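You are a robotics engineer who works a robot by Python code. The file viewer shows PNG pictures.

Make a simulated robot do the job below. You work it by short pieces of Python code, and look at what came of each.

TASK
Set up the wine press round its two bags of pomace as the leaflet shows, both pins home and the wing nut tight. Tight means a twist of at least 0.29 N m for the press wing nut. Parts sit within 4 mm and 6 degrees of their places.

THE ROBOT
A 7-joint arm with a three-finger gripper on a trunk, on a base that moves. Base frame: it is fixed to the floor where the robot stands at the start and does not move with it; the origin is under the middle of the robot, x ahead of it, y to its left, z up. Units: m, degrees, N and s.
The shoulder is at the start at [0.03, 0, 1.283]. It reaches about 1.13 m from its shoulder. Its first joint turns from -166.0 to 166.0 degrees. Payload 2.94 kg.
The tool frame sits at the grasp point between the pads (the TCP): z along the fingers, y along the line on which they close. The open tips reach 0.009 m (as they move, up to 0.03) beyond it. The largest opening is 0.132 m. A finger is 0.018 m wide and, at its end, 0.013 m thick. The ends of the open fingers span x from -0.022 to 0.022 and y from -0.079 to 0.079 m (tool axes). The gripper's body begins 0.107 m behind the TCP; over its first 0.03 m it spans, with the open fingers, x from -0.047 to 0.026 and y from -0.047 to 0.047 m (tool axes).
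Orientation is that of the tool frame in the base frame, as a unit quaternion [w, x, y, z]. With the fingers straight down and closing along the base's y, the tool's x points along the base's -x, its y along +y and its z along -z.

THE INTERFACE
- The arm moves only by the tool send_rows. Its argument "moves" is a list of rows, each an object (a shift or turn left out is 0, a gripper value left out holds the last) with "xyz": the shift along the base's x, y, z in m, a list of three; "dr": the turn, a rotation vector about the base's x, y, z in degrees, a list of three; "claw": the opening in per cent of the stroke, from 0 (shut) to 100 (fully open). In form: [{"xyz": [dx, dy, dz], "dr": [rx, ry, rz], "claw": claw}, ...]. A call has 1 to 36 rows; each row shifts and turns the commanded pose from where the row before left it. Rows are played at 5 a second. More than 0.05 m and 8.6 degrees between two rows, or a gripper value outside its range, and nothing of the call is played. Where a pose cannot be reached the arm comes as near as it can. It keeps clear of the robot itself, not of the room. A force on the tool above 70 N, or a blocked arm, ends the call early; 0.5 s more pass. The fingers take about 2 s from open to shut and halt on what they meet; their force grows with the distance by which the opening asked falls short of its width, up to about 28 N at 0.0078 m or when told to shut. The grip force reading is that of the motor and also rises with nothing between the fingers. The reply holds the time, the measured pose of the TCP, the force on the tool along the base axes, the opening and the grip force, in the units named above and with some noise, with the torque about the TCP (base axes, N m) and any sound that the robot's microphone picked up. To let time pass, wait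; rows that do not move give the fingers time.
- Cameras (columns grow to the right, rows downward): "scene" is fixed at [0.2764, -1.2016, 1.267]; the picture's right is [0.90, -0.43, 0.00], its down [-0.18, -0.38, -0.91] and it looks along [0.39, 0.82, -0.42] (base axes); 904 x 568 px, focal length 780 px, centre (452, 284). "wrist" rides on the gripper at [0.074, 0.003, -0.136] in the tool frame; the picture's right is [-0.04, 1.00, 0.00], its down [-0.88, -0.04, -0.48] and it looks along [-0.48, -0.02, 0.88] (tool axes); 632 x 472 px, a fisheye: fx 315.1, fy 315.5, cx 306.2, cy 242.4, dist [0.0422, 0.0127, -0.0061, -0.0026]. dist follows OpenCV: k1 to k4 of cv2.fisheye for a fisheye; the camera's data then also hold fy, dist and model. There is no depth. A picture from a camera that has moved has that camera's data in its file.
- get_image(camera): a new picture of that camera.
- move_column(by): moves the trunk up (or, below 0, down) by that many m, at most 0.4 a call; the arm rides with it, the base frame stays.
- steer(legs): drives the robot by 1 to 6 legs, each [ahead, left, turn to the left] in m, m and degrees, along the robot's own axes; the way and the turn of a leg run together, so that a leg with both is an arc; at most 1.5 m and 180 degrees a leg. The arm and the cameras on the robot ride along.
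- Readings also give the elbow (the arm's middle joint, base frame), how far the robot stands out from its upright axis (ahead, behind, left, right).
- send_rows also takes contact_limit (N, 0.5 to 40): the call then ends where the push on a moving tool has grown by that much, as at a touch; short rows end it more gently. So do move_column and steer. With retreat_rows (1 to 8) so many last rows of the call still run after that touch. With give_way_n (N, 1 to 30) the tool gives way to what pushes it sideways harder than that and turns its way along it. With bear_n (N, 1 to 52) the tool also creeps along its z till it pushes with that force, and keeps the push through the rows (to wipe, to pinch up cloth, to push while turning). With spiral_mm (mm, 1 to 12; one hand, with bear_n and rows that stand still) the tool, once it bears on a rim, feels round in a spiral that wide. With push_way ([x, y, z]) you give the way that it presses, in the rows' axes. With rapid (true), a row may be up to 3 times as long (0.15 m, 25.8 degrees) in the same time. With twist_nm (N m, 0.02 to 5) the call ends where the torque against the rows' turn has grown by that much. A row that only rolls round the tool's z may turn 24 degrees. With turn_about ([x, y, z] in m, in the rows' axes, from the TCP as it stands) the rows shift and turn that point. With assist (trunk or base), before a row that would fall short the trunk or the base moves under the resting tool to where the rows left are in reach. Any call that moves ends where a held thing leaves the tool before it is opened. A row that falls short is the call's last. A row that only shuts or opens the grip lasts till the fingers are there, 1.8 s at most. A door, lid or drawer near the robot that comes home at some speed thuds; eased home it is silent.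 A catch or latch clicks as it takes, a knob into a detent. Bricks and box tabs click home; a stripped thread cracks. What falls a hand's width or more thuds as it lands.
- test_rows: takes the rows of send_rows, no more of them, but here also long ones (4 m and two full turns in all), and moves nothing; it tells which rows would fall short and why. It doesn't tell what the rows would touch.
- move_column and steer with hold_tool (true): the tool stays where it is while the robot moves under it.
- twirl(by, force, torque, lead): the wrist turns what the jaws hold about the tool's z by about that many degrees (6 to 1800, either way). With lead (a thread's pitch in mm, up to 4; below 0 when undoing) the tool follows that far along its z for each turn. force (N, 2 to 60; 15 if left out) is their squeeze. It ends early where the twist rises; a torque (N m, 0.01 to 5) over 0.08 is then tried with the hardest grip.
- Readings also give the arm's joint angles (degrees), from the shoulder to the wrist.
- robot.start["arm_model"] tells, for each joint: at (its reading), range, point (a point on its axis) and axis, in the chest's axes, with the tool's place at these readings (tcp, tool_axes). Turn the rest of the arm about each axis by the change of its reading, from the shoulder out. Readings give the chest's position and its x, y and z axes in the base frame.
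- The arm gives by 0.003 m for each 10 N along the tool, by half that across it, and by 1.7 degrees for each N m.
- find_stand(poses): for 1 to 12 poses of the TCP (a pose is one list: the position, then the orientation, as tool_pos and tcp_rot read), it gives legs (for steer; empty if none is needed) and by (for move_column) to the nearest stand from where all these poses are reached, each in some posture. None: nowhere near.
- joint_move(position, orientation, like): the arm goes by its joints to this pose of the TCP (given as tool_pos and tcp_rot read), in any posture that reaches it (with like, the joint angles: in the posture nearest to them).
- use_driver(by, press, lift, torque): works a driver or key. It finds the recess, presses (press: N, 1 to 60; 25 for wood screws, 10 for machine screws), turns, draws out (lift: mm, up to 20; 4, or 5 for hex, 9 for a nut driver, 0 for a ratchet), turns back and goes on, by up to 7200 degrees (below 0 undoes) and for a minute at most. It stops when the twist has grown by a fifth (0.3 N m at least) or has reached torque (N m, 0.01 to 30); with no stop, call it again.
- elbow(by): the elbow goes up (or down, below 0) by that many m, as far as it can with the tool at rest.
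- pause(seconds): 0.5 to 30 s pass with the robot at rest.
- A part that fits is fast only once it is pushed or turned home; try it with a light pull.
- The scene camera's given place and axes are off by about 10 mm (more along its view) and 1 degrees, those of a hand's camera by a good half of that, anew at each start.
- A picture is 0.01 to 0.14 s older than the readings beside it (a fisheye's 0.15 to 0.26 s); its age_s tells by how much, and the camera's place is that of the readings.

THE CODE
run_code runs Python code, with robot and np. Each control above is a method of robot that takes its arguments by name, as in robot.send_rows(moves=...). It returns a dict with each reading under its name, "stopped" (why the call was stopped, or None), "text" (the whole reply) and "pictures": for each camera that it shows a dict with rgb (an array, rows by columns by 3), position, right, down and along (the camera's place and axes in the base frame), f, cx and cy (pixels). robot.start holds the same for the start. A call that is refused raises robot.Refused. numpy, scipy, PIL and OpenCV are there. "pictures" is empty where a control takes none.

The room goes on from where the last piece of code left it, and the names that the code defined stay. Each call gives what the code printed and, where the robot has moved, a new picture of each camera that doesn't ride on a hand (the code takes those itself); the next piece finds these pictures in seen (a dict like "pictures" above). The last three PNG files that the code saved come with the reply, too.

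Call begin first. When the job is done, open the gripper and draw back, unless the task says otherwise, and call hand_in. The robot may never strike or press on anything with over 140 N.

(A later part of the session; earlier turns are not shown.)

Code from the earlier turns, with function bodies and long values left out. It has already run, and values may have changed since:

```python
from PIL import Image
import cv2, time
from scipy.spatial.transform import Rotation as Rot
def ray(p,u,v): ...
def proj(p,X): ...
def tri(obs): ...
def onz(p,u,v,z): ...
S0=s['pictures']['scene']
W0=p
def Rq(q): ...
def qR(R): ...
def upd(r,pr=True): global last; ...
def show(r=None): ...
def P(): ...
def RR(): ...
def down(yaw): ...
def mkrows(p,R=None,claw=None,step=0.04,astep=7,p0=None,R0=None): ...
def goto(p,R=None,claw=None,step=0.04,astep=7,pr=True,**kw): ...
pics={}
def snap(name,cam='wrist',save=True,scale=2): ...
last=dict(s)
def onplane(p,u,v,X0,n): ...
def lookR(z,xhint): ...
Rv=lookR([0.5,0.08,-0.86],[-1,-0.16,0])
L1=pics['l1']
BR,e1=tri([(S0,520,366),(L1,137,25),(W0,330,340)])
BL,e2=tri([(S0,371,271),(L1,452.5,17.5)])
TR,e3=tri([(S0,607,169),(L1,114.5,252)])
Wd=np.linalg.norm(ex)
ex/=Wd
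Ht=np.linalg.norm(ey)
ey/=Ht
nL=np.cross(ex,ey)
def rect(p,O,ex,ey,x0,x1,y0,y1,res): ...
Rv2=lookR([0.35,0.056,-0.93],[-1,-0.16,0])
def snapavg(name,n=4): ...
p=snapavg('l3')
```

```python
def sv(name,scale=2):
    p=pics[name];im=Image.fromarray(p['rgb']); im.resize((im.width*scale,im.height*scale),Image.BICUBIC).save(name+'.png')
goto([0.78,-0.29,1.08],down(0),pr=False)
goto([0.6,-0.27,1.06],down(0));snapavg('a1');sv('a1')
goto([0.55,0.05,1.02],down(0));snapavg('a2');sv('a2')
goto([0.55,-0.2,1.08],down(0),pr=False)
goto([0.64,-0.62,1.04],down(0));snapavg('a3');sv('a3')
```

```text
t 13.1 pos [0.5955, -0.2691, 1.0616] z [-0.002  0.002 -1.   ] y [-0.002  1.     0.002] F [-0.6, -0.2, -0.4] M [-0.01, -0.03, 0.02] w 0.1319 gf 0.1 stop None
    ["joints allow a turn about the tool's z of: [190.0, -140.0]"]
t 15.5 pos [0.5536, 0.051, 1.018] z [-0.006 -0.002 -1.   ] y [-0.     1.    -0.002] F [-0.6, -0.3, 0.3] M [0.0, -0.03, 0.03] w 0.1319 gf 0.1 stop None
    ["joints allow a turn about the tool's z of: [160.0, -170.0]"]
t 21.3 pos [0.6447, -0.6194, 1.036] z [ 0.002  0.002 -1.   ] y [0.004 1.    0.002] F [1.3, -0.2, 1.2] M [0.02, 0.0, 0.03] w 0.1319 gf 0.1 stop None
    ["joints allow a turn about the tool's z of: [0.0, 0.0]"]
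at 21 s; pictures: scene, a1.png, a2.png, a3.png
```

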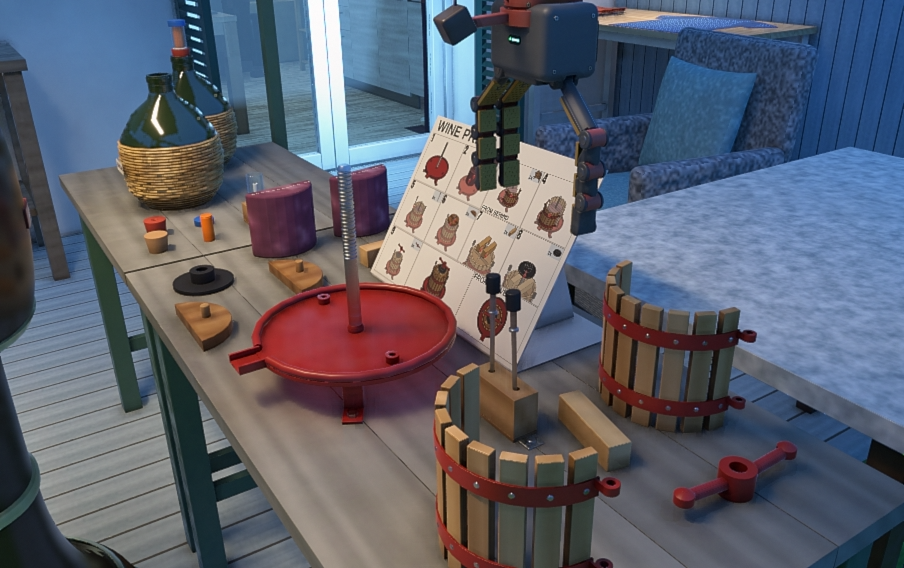

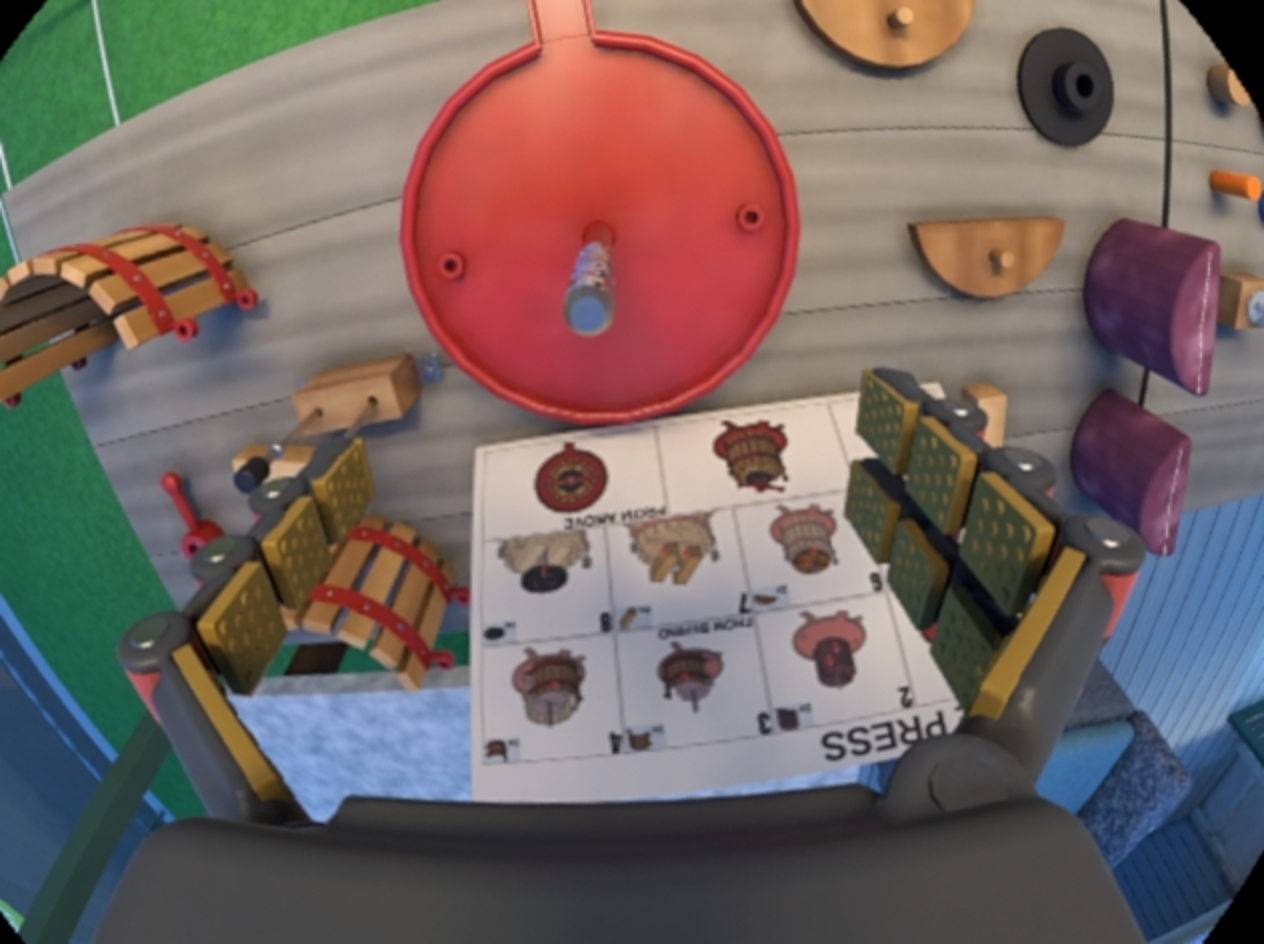

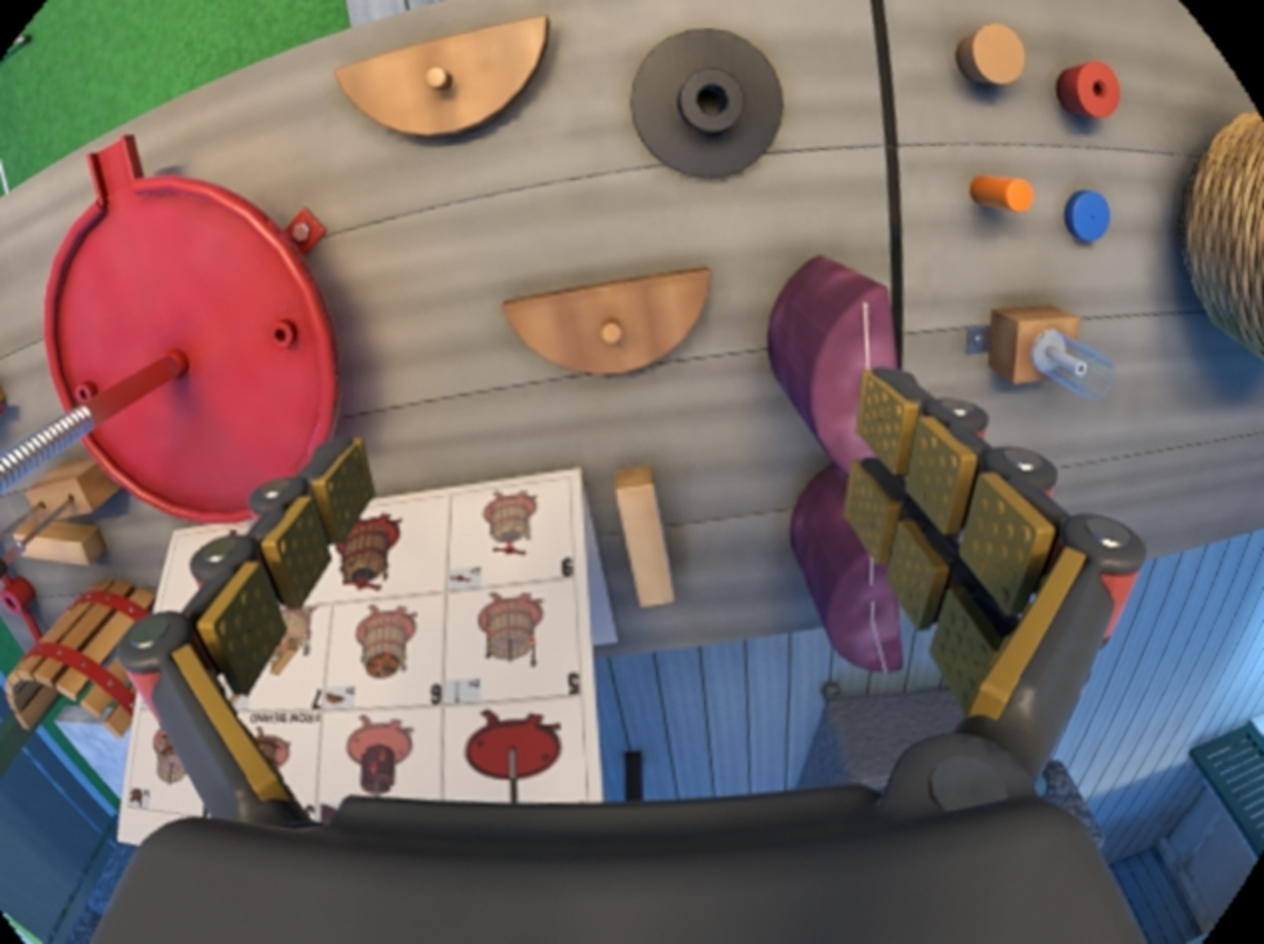

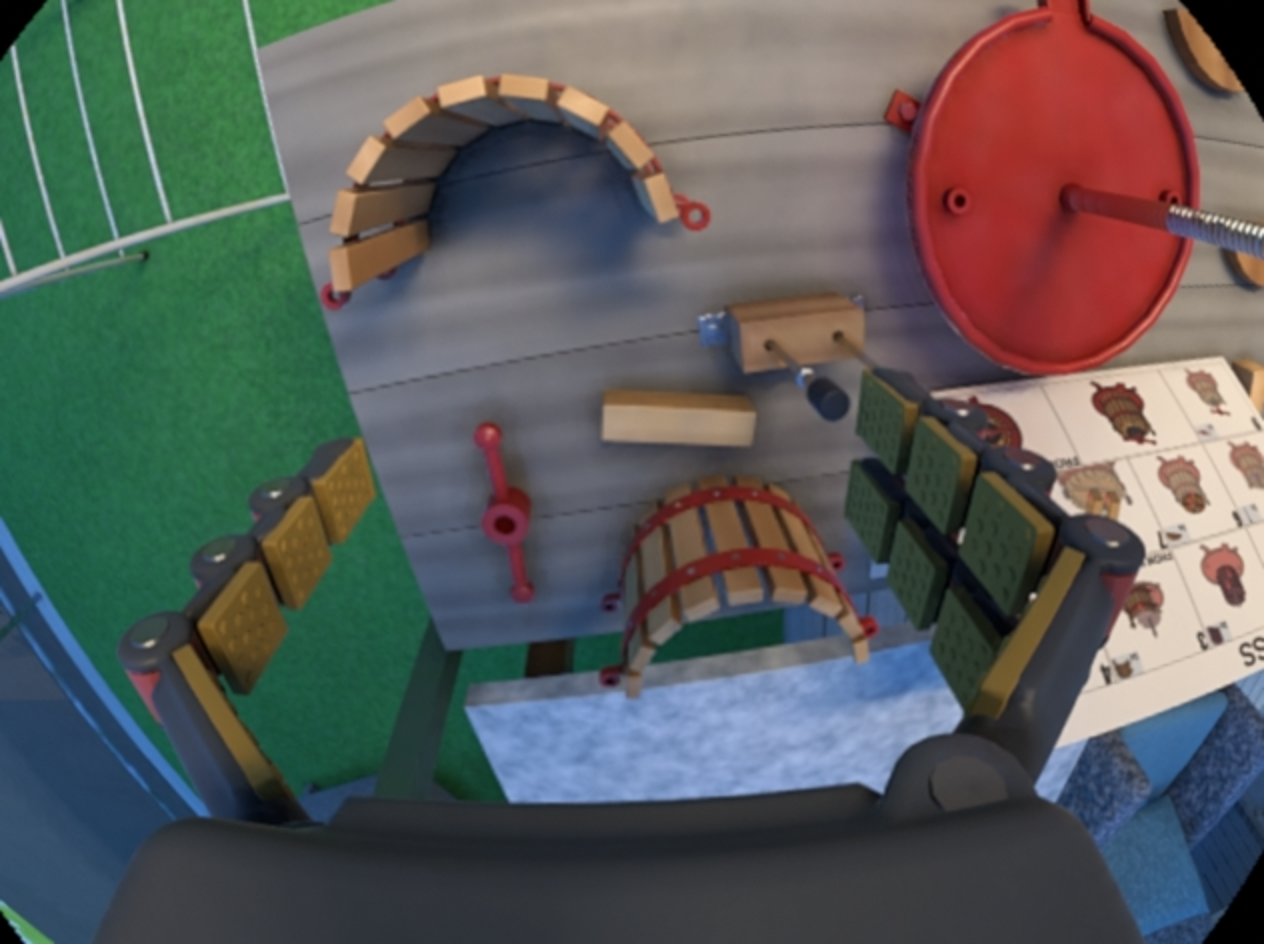

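```python
print(last['text'])
for n,u,v in [('a3',260,47),('a3',395,0),('a1',2,195),('a1',430,0),('a2',0,192),('a2',470,0),('a3',445,650),('a2',600,657)]:
    print(n,onz(pics[n],u/2,v/2,0.697))
print('legs',onz(W0,210,155,0),onz(W0,459,122,0),onz(W0,594,120,0))
print('rack',onz(W0,145,180,0.7),onz(W0,145,180,0.9),tri([(W0,145,180),(pics['a3'],73,128)]))
poses=[[0.73,0.21,0.82]+qR(down(0)),[0.85,-0.73,0.72]+qR(down(0)),[0.57,-0.27,1.12]+qR(down(0))]
print(robot.find_stand(poses=poses)['text'])
```

```text
t: 21.3
tool_pos: [0.6447, -0.6194, 1.036]
tcp_rot: [0.001, 0.002, 1.0, 0.001]
ft_force: [1.3, -0.2, 1.2]
moment: [0.02, 0.0, 0.03]
width: 0.1319
gripper_force: 0.1
joint angles: [45.4, 84.0, -5.5, 17.5, 0.2, 83.6, -45.2]
elbow: [0.3467, -0.3191, 1.3146]
joints allow a turn about the tool's z of: [0.0, 0.0]
trunk travel left (down, up): [-0.352, 0.188]
robot x, y, heading: [0.0012, 0.0005, -0.0]
stands out: [0.7, 0.27, 0.27, 0.709]
chest position: [0.0079, -0.005, 1.2842]
chest axes: [[1.0, 0.0, -0.0055], [0.0, 1.0, 0.0041], [0.0055, -0.0041, 1.0]]
a3 [ 0.4442 -0.8729  0.697 ]
a3 [ 0.432  -0.7623  0.697 ]
a1 [ 0.4376 -0.8738  0.697 ]
a1 [ 0.3783 -0.3959  0.697 ]
a2 [ 0.3989 -0.5017  0.697 ]
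a2 [ 0.3527 -0.0372  0.697 ]
a3 [ 1.0171 -0.8119  0.697 ]
a2 [0.9153 0.0224 0.697 ]
legs [ 0.4706 -0.8167  0.    ] [0.3642 0.1746 0.    ] [0.2814 0.9381 0.    ]
rack [ 0.363  -0.7201  0.7   ] [ 0.3106 -0.6038  0.9   ] (array([ 0.4832, -0.8524,  0.7056]), array([0.1564, 0.1564]))
legs: [[0.225, -0.375, 0.0]]
by: -0.1
at 21 s; pictures: scene
```

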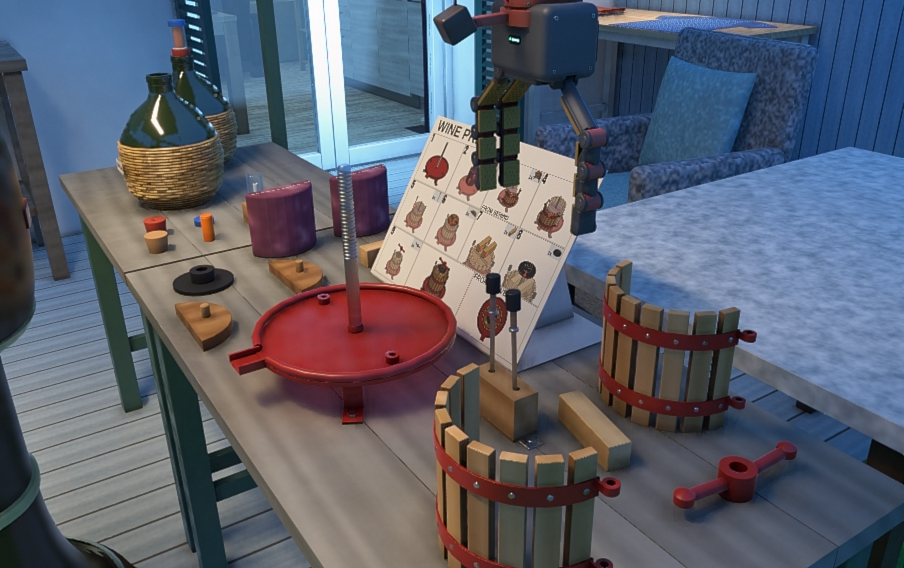

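```python
def goto(p,R=None,claw=None,step=0.035,astep=7,pr=True,settle=2,**kw):
    rows=mkrows(p,R,claw,step,astep)+[{'xyz':[0,0,0]}]*settle
    while rows:
        r=upd(robot.send_rows(moves=rows[:36],**kw),pr)
        rows=rows[36:]
        if r['stopped']: break
    return r
def show(r=None):
    r=r or last
    R=Rq(r['tcp_rot']).as_matrix()
    print('t',r['t'],'pos',r['tool_pos'],'z',np.round(R[:,2],3),'yaw %.1f'%np.degrees(np.arctan2(-R[0,1],R[1,1])),'F',r['ft_force'],'M',r['moment'],'w',r['width'],'gf',r['gripper_force'],'j7',r['joint angles'][-1],'stop',r['stopped'])
    ex=[l for l in r['text'].split('\n') if not l.startswith(('t:','tool_pos','tcp_rot','ft_force','moment','width','gripper_force','joint angles','elbow:','trunk travel','robot x','stands out','chest','joints allow'))]
    if ex: print('   ',ex)
def rd(t=0.5,pr=True): return upd(robot.pause(seconds=t),pr)
goto([0.5,-0.1,1.12],down(0))
rd();rd()
upd(robot.steer(legs=[[0.08,-0.28,0]]));print(last['text'])
rd()
```

```text
t 26.2 pos [0.4937, -0.1003, 1.124] z [-0.    -0.006 -1.   ] yaw -0.2 F [0.5, -0.2, 0.2] M [0.0, 0.0, -0.01] w 0.1319 gf 0.2 j7 -11.6 stop None
    ['mean force: [-0.11, 0.37, 0.28]']
t 26.7 pos [0.494, -0.1002, 1.124] z [-0.    -0.006 -1.   ] yaw -0.2 F [0.4, -0.3, -0.2] M [0.0, 0.01, 0.01] w 0.1319 gf 0.0 j7 -11.6 stop None
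    ['mean force: [0.0, -0.07, 0.04]']
t 27.2 pos [0.4939, -0.1002, 1.1241] z [-0.    -0.006 -1.   ] yaw -0.2 F [1.2, 0.1, 0.1] M [0.0, -0.01, 0.04] w 0.1319 gf 0.1 j7 -11.6 stop None
    ['mean force: [0.15, 0.47, -0.34]']
t 29.7 pos [0.5712, -0.3862, 1.1265] z [-0.    -0.004 -1.   ] yaw -0.2 F [-0.4, 0.7, -0.5] M [0.03, 0.0, 0.02] w 0.1319 gf 0.1 j7 -15.2 stop None
t: 29.7
tool_pos: [0.5712, -0.3862, 1.1265]
tcp_rot: [0.0, 0.002, 1.0, -0.002]
ft_force: [-0.4, 0.7, -0.5]
moment: [0.03, 0.0, 0.02]
width: 0.1319
gripper_force: 0.1
joint angles: [14.7, 4.3, 33.8, 101.6, 1.0, 40.6, -15.2]
elbow: [0.2887, -0.331, 1.6778]
trunk travel left (down, up): [-0.367, 0.173]
robot x, y, heading: [0.0791, -0.283, -0.2]
stands out: [0.554, 0.274, 0.303, 0.269]
chest position: [0.0709, -0.2635, 1.304]
chest axes: [[1.0, -0.0004, 0.0053], [0.0005, 0.9999, -0.0158], [-0.0053, 0.0158, 0.9999]]
t 30.2 pos [0.5696, -0.3838, 1.1259] z [ 0.004 -0.004 -1.   ] yaw -0.1 F [0.3, -1.1, -0.2] M [0.01, 0.0, -0.07] w 0.1319 gf 0.1 j7 -15.2 stop None
    ['mean force: [-0.12, 0.04, 0.08]']
at 30 s; pictures: scene
```

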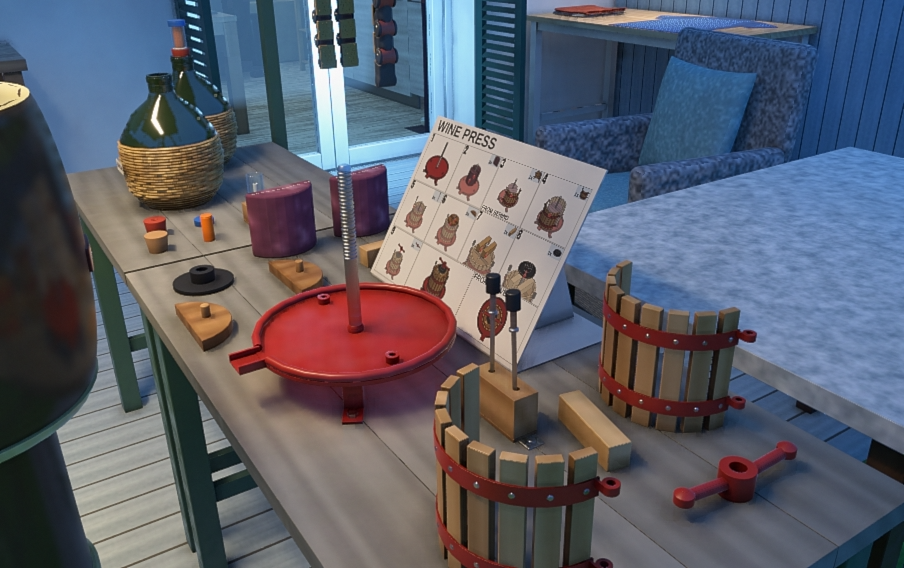

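```python
rd(2)
def yawnow():
    R=RR().as_matrix();return np.degrees(np.arctan2(-R[0,1],R[1,1]))
def gy(p,yaw,**kw):
    # go to p with fingers down at yaw, turning the way that the wrist allows (yaw kept in -170..170 about j7)
    y0=yawnow();j7=last['joint angles'][-1]
    d=(yaw-y0+180)%360-180
    if abs(j7+d)>168 and abs(j7+d-360*np.sign(d))<abs(j7+d): d-=360*np.sign(d)
    if abs(d)>150:
        pm=(P()+np.array(p))/2
        goto(pm,down(y0+d/2),settle=0,pr=False)
    return goto(p,down(yaw),**kw)
goto([0.62,-0.25,1.08],down(0));rd(1,False);snapavg('c0')
goto([0.62,-0.25,1.08],down(45));rd(1,False);snapavg('c1')
```

```text
t 32.2 pos [0.5697, -0.3836, 1.126] z [ 0.002 -0.006 -1.   ] yaw -0.2 F [-1.3, 0.7, 0.5] M [0.0, -0.02, 0.04] w 0.1319 gf 0.1 j7 -15.1 stop None
    ['mean force: [-0.08, 0.09, -0.09]']
t 34.6 pos [0.6247, -0.2533, 1.0768] z [-0.002  0.006 -1.   ] yaw -0.3 F [0.1, 0.3, -0.1] M [-0.04, 0.01, -0.02] w 0.1319 gf 0.1 j7 -0.9 stop None
    ['mean force: [0.19, 0.31, -0.21]']
t 37.6 pos [0.6197, -0.2508, 1.0784] z [ 0.006 -0.004 -1.   ] yaw 45.4 F [0.5, 0.5, -0.6] M [0.02, -0.01, -0.04] w 0.1319 gf 0.2 j7 -45.4 stop None
    ['mean force: [0.33, 0.04, 0.0]']
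at 39 s; pictures: scene
```

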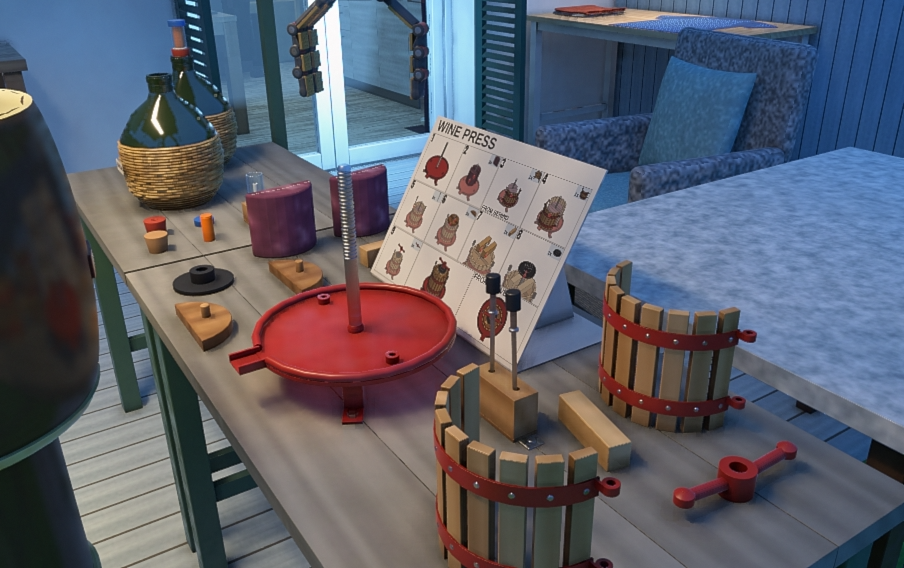

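```python
def gy(p,yaw,**kw):
    y0=yawnow();j7=last['joint angles'][-1]
    bx,by=last['robot x, y, heading'][:2]
    a0=np.degrees(np.arctan2(P()[1]-by,P()[0]-bx-0.027));a1=np.degrees(np.arctan2(p[1]-by,p[0]-bx-0.027))
    d=(yaw-y0+180)%360-180
    j=j7+(a1-a0)
    d=min([d,d-360,d+360],key=lambda q:abs(j-q))
    if abs(d)>150:
        n=int(abs(d)//120)+1;p0=P()
        for i in range(1,n):
            goto(p0+(np.array(p)-p0)*i/n,down(y0+d*i/n),settle=0,pr=False)
    return goto(p,down(yaw),**kw)
views=[([0.66,-0.33,1.05],90),([0.72,-0.25,1.05],150),([0.60,-0.25,1.05],120),([0.64,-0.15,1.05],-45),([0.66,-0.15,1.05],-90),([0.72,-0.2,1.05],-150),([0.56,-0.30,1.05],-120),([0.5,-0.3,1.05],0)]
for i,(p_,y_) in enumerate(views):
    gy(p_,y_);rd(1,False);snapavg('c%d'%(i+2))
def sheet(names,fn,cols=2):
    ims=[pics[n]['rgb'] for n in names]
    while len(ims)%cols: ims.append(np.zeros_like(ims[0]))
    Image.fromarray(np.vstack([np.hstack(ims[i:i+cols]) for i in range(0,len(ims),cols)])).save(fn)
sheet(['c0','c1','c2','c3','c4','c5'],'s1.png');sheet(['c6','c7','c8','c9'],'s2.png')
```

```text
t 40.7 pos [0.6575, -0.3285, 1.0519] z [-0.001  0.001 -1.   ] yaw 90.0 F [0.2, -1.2, -0.9] M [0.01, 0.0, 0.01] w 0.1319 gf 0.0 j7 -98.4 stop None
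    ['mean force: [0.33, -0.1, 0.11]']
t 44.0 pos [0.7219, -0.2521, 1.0488] z [ 0.006  0.    -1.   ] yaw 150.0 F [-0.2, 0.1, 0.6] M [-0.01, 0.02, 0.01] w 0.1319 gf 0.1 j7 -150.3 stop None
    ['mean force: [0.3, 0.47, -0.21]']
t 46.9 pos [0.5988, -0.2492, 1.0494] z [ 0.001  0.002 -1.   ] yaw 120.0 F [0.7, -0.2, -0.4] M [0.01, -0.04, -0.03] w 0.1319 gf 0.1 j7 -120.5 stop None
    ['mean force: [-0.48, -0.12, -0.4]']
t 54.0 pos [0.64, -0.1505, 1.051] z [ 0.001 -0.003 -1.   ] yaw -44.9 F [-0.4, 0.2, -0.6] M [0.0, 0.01, 0.01] w 0.1319 gf 0.1 j7 55.0 stop None
    ['mean force: [0.21, -0.18, 0.18]']
t 57.0 pos [0.6596, -0.1505, 1.0493] z [ 0.008  0.    -1.   ] yaw -90.0 F [0.1, -0.6, -0.3] M [0.01, 0.02, -0.01] w 0.1319 gf 0.2 j7 100.0 stop None
    ['mean force: [-0.3, -0.2, 0.13]']
t 60.5 pos [0.7185, -0.1995, 1.0508] z [-0.002  0.001 -1.   ] yaw -150.1 F [0.9, -1.0, 0.5] M [-0.02, -0.03, -0.01] w 0.1319 gf 0.1 j7 154.4 stop None
    ['mean force: [0.31, -0.06, 0.17]']
t 63.5 pos [0.5604, -0.2985, 1.0496] z [ 0.003  0.002 -1.   ] yaw -120.2 F [0.2, 0.4, 0.1] M [-0.02, 0.0, -0.02] w 0.1319 gf 0.0 j7 113.8 stop None
    ['mean force: [-0.2, -0.2, -0.25]']
t 68.7 pos [0.4998, -0.3024, 1.0504] z [ 0.  0. -1.] yaw 0.3 F [0.1, 0.6, 0.1] M [0.02, 0.01, -0.01] w 0.1319 gf 0.0 j7 -8.0 stop None
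    ['mean force: [-0.14, 0.3, 0.43]']
at 70 s; pictures: scene, s1.png, s2.png
```

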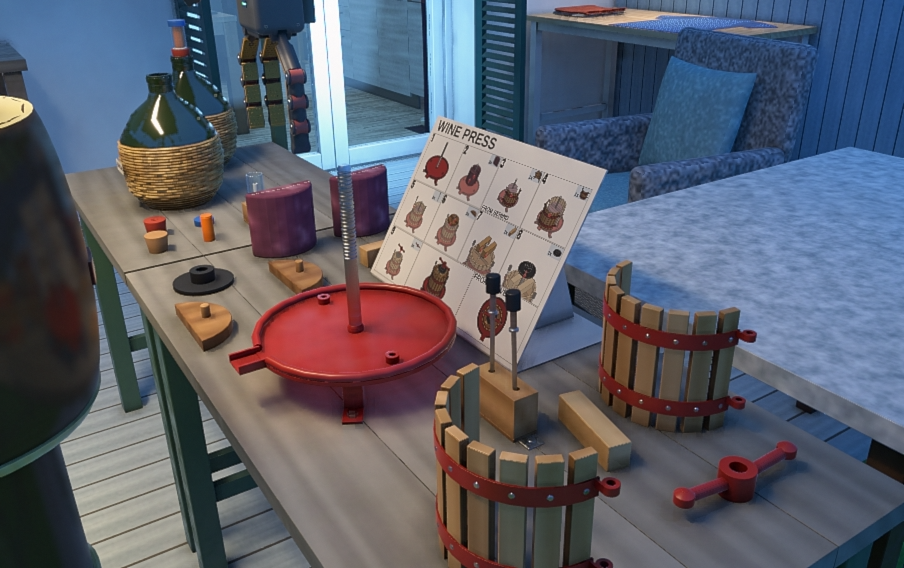

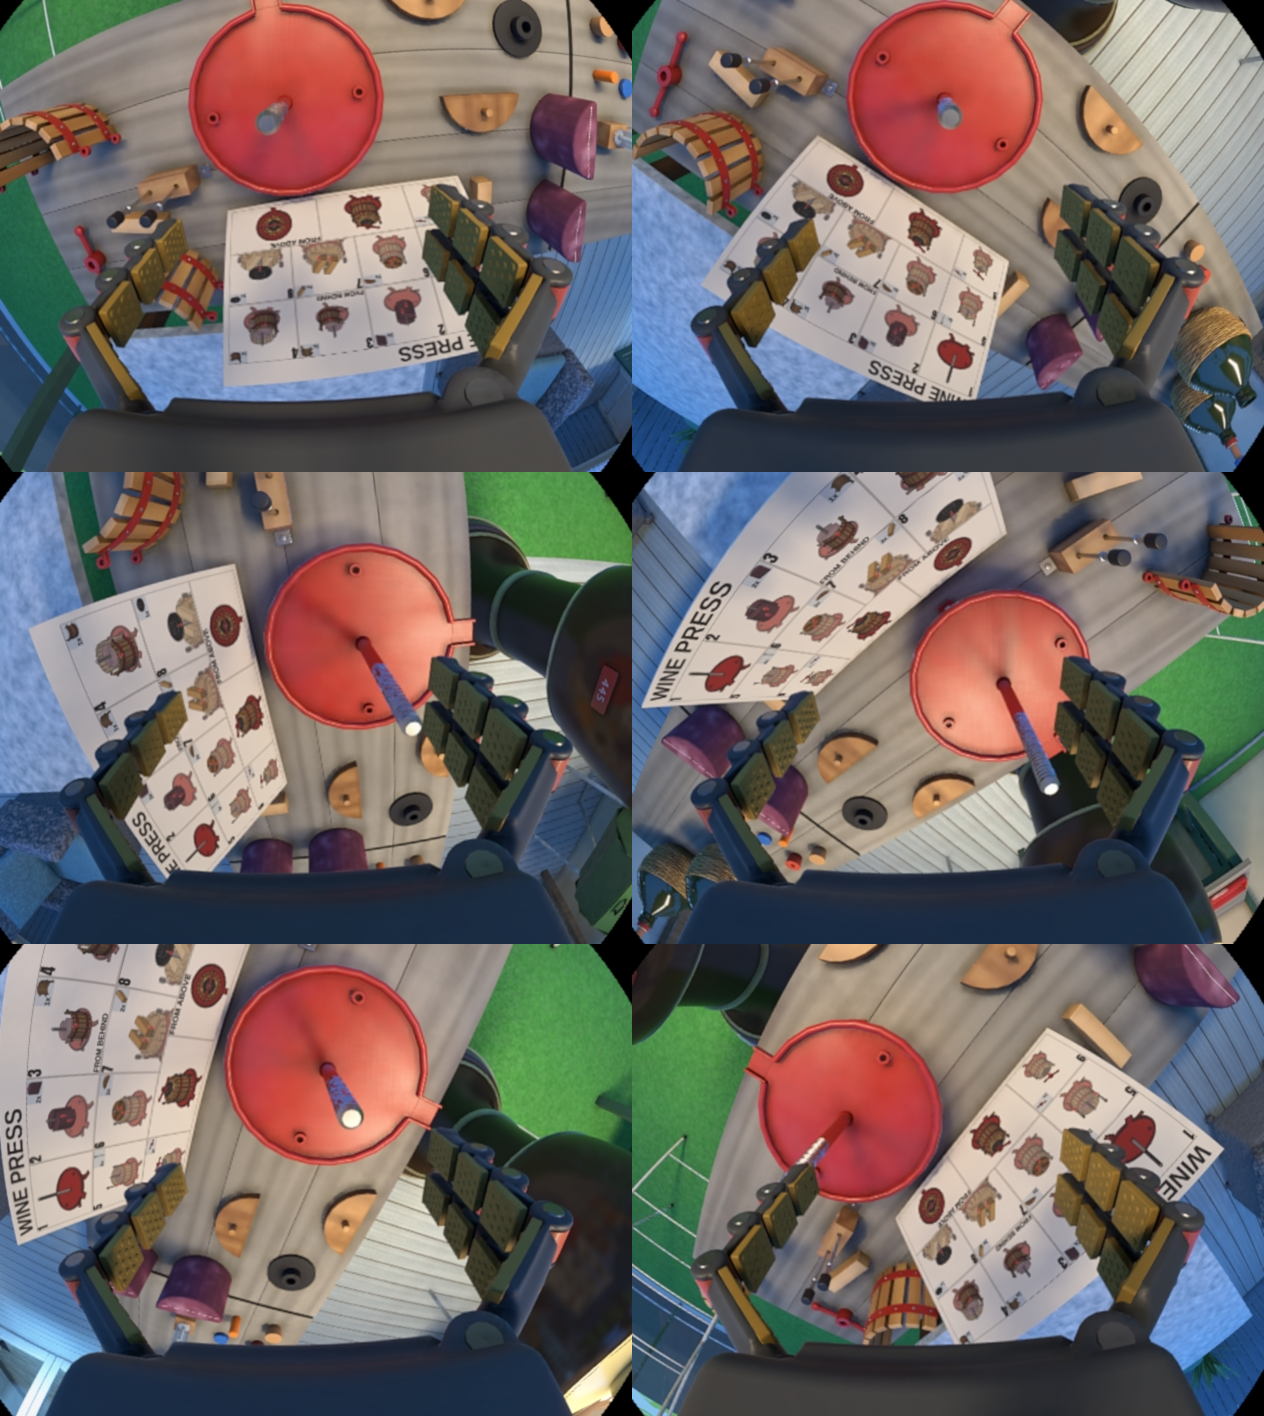

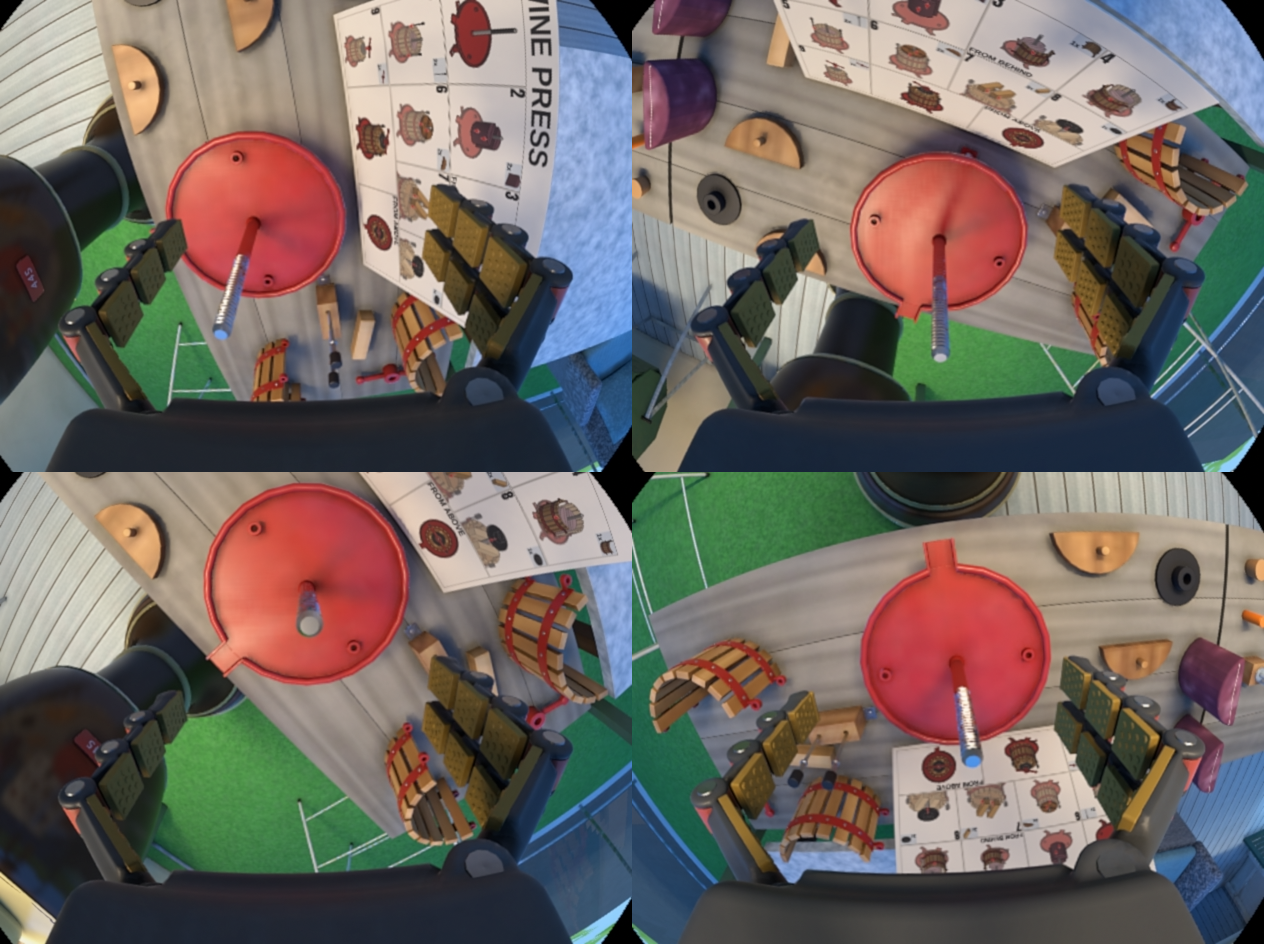

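```python
from scipy.optimize import least_squares
gm=np.ones((472,632),np.uint8)*255
for poly in ([(0,395),(100,400),(55,330),(95,265),(125,235),(175,212),(195,245),(150,330),(165,392),(440,388),(460,330),(415,270),(425,178),(455,180),(530,225),(580,262),(560,330),(535,395),(632,400),(632,472),(0,472)],):
    cv2.fillPoly(gm,[np.array(poly,np.int32)],0)
gm[:4]=0;gm[:,:4]=0;gm[:,-4:]=0
yy,xx=np.mgrid[:472,:632];gm[np.hypot(xx-306,yy-242)>345]=0
res=0.0005;x0,x1,y0,y1=-0.02,0.44,-0.02,0.32
def rg(p):
    im=rect(p,BL,ex,ey,x0,x1,y0,y1,res);q=dict(p);q['rgb']=gm
    m=rect(q,BL,ex,ey,x0,x1,y0,y1,res)
    g=cv2.cvtColor(im,cv2.COLOR_RGB2GRAY).astype(np.float32)
    g=np.log(g+5);g=cv2.GaussianBlur(g,(0,0),1.5)-cv2.GaussianBlur(g,(0,0),10)
    return g,m>250
names=['l1','l2','l3','a1','a2']+['c%d'%i for i in range(10)]
RG={n:rg(pics[n]) for n in names}
g0,m0=RG['l1']
mm=cv2.erode(m0.astype(np.uint8),np.ones((61,61)));mm[:100]=0;mm[-75:]=0;mm[:,:70]=0;mm[:,-70:]=0
pts=cv2.goodFeaturesToTrack(g0,60,0.05,35,mask=mm,blockSize=21).reshape(-1,2).astype(int)
obs=[];h=26;sr=24
def X_of(c,r_): return BL+(x0+c*res)*ex+(y1-r_*res)*ey
for i,(c,r_) in enumerate(pts):
    T=g0[r_-h:r_+h+1,c-h:c+h+1]
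    for n in names:
        g,m=RG[n]
        sub=g[r_-h-sr:r_+h+sr+1,c-h-sr:c+h+sr+1]
        if sub.shape!=(2*(h+sr)+1,)*2: continue
        M=cv2.matchTemplate(sub,T,cv2.TM_CCOEFF_NORMED);_,mx,_,(a,b)=cv2.minMaxLoc(M)
        if mx<0.85 or a in(0,2*sr) or b in (0,2*sr): continue
        da=0.5*(M[b,a-1]-M[b,a+1])/(M[b,a-1]-2*M[b,a]+M[b,a+1]);db=0.5*(M[b-1,a]-M[b+1,a])/(M[b-1,a]-2*M[b,a]+M[b+1,a])
        cc=c+a-sr;rr=r_+b-sr
        if not m[rr-h:rr+h,cc-h:cc+h].all(): continue
        obs.append((i,n,*proj(pics[n],X_of(cc+da,rr+db))))
print(len(pts),len(obs),{n:sum(o[1]==n for o in obs) for n in names})
Xs=[X_of(c,r_) for c,r_ in pts]
man={'bR':{'c0':(213,118),'c1':(882-632,57),'c2':(354,569-472),'c3':(1061-632,642-472),'c4':(358,997-944),'c6':(268,280),'c7':(1000-632,262),'c8':(353,647-472),'c9':(884-632,675-472)},
'bL':{'c0':(359,92),'c1':(1002-632,144),'c2':(368,709-472),'c3':(948-632,722-472),'c4':(300,1138-944),'c5':(884-632,1057-944),'c6':(236,157),'c7':(875-632,219),'c8':(256,527-472),'c9':(1028-632,655-472)},
'top':{'c0':(267,125),'c1':(949-632,119),'c2':(413,729-472),'c3':(1051-632,788-472),'c4':(351,1118-944),'c6':(220,335),'c7':(940-632,356),'c8':(310,625-472),'c9':(972-632,761-472)}}
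idx={}
for k,d in man.items():
    X,e_=tri([(pics[n],*uv) for n,uv in d.items()]);print(k,X,e_);idx[k]=len(Xs);Xs.append(X)
    for n,uv in d.items(): obs.append((idx[k],n,*uv))
def corr(p,c):
    q=dict(p);M=np.stack([p['right'],p['down'],p['along']],1)
    q['position']=np.array(p['position'])+M@c[:3]
    M2=M@Rot.from_rotvec(c[3:6]).as_matrix();q['right'],q['down'],q['along']=M2.T
    return q
Xs=np.array(Xs)
byv={n:(np.array([o[0] for o in obs if o[1]==n],int),np.array([o[2:] for o in obs if o[1]==n])) for n in names}
def resid(x):
    X=x[6+6*len(names):].reshape(-1,3);out=[]
    for k,n in enumerate(names):
        i,uv=byv[n];dv=x[6+6*k:12+6*k]
        if len(i): out.append((proj(corr(pics[n],x[:6]+dv),X[i])-uv).ravel()/0.4)
        sc=1 if n[0]=='c' else 3
        out.append(dv/np.array([.0003]*3+[.001]*3)/sc)
    out.append(((X-Xs)/0.05).ravel())
    return np.concatenate(out)
sol=least_squares(resid,np.r_[np.zeros(6+6*len(names)),Xs.ravel()],loss='soft_l1',x_scale=0.001,max_nfev=40)
CAL=sol.x[:6];print(CAL[:3]*1000,np.degrees(CAL[3:]),np.sqrt(np.mean(sol.fun**2)))
print(np.sqrt(np.diag(np.linalg.inv(sol.jac.T@sol.jac)))[:6]*1000)
Xf=sol.x[6+6*len(names):].reshape(-1,3)
for k in idx: print(k,Xf[idx[k]])
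for k,n in enumerate(names): print(n,sol.x[6+6*k:12+6*k]*1000)
```

```text
60 612 {'l1': 60, 'l2': 40, 'l3': 52, 'a1': 28, 'a2': 25, 'c0': 46, 'c1': 48, 'c2': 48, 'c3': 48, 'c4': 46, 'c5': 46, 'c6': 34, 'c7': 48, 'c8': 13, 'c9': 30}
bR [ 0.5899 -0.3843  0.7457] [0.0023 0.0025 0.0012 0.0027 0.0033 0.0057 0.0023 0.0053 0.0016]
bL [ 0.5653 -0.1709  0.7468] [0.0018 0.0022 0.0013 0.003  0.0031 0.0036 0.0065 0.0017 0.006  0.001 ]
top [ 0.5776 -0.2767  0.9824] [0.0017 0.0018 0.001  0.0021 0.0016 0.0044 0.0016 0.0032 0.0007]
[ 0.5749  2.2633 -0.8508] [-0.2995  0.1422  0.3361] 0.47562514380519866
[0.3096 1.2132 1.9397 0.6693 1.1223 1.8074]
bR [ 0.5904 -0.3804  0.7598]
bL [ 0.5674 -0.172   0.76  ]
top [ 0.5785 -0.276   0.989 ]
l1 [-0.363   0.0894  0.9376  5.1937 -2.6298  0.8313]
l2 [ 0.1653  1.795  -4.0716  0.936  -4.2341 -5.748 ]
l3 [ 1.6393 -1.4654 -0.6249  0.5907 -0.6323  0.6464]
a1 [ 0.1594  3.3426  1.9806 -8.4088  0.5575  0.0752]
a2 [ 2.8678  0.0929 -0.9928 -0.367   0.668  -5.2349]
c0 [ 0.0084 -0.7062 -0.3371  1.1115  0.8396 -0.2259]
c1 [ 0.094  -0.2573 -0.0583  0.401  -0.2592 -0.3737]
c2 [-0.1324 -0.0343 -0.0363 -0.659   0.1328 -1.6368]
c3 [-0.1652  0.9196 -0.8129 -0.9737 -1.1607  0.5193]
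c4 [-0.1158 -0.0457  0.1288  0.4856  0.8767  0.1383]
c5 [-0.1136  0.0022  0.8537 -0.002  -0.3663  0.5749]
c6 [ 1.0679 -0.2148 -0.1125  1.3809  4.2436  0.569 ]
c7 [ 0.0913 -0.0911  0.4761  0.0273  0.1279 -0.2071]
c8 [-0.0812  0.2365  0.1287 -0.7685 -0.271  -0.0609]
c9 [-0.1025  0.3186 -0.0038 -0.8075 -0.5667  0.5987]
at 70 s; pictures: none, as the robot has not moved
```

```python
A=[]
for i in range(12):
    p=robot.get_image(camera='wrist')['pictures']['wrist'];A.append(np.r_[p['position'],p['along'],p['right']])
A=np.array(A);print(A.mean(0),'\n',A.std(0)*1000)
B=[]
for i in range(8):
    r=rd(0.5,False);B.append(np.r_[r['tool_pos'],r['tcp_rot']])
print(np.array(B))
```

```text
[ 0.4246 -0.2974  1.1846  0.4746 -0.0187 -0.88    0.0382  0.9992 -0.0005] 
 [0. 0. 0. 0. 0. 0. 0. 0. 0.]
[[ 0.4996 -0.3023  1.0505  0.001  -0.002   1.      0.    ]
 [ 0.4996 -0.3023  1.0505  0.001  -0.002   1.      0.    ]
 [ 0.4996 -0.3023  1.0505  0.001  -0.002   1.      0.    ]
 [ 0.4996 -0.3023  1.0505  0.001  -0.002   1.      0.    ]
 [ 0.4996 -0.3023  1.0505  0.001  -0.002   1.      0.    ]
 [ 0.4996 -0.3023  1.0505  0.001  -0.002   1.      0.    ]
 [ 0.4996 -0.3023  1.0505  0.001  -0.002   1.      0.    ]
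 [ 0.4996 -0.3023  1.0505  0.001  -0.002   1.      0.    ]]
at 74 s; pictures: scene
```

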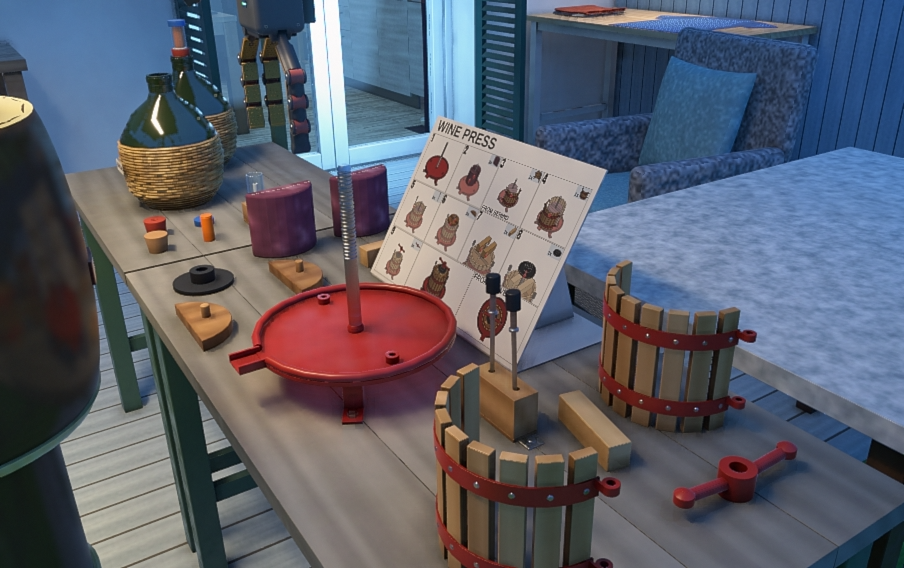

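```python
def C(n): return corr(pics[n],CAL)
def look(name,p,yaw=None,R=None,n=2):
    if R is None: gy(p,yaw,pr=False)
    else: goto(p,R,pr=False)
    rd(1,False);show();snapavg(name,n);sv(name)
goto([0.5,-0.1,1.08],down(0),pr=False)
look('b1',[0.64,0.19,0.97],0)
look('b2',[0.64,0.12,0.95],90)
look('b3',[0.50,0.17,0.92],0)
```

```text
t 80.1 pos [0.6392, 0.1902, 0.9698] z [-0.004 -0.002 -1.   ] yaw -0.3 F [0.3, -0.1, 0.3] M [0.0, -0.01, 0.01] w 0.1319 gf 0.0 j7 38.8 stop None
    ['mean force: [0.28, -0.09, -0.13]']
t 84.4 pos [0.6409, 0.1201, 0.9505] z [-0.004 -0.004 -1.   ] yaw 90.0 F [-0.1, -0.3, 0.0] M [0.01, 0.0, -0.04] w 0.1319 gf 0.1 j7 -56.3 stop None
    ['mean force: [-0.29, 0.06, -0.02]']
t 88.6 pos [0.5013, 0.1706, 0.9202] z [ 0.004 -0.004 -1.   ] yaw -0.0 F [0.2, 0.1, 1.0] M [0.03, 0.0, 0.0] w 0.1319 gf 0.0 j7 45.8 stop None
    ['mean force: [0.0, -0.03, -0.17]']
at 89 s; pictures: scene, b1.png, b2.png, b3.png
```

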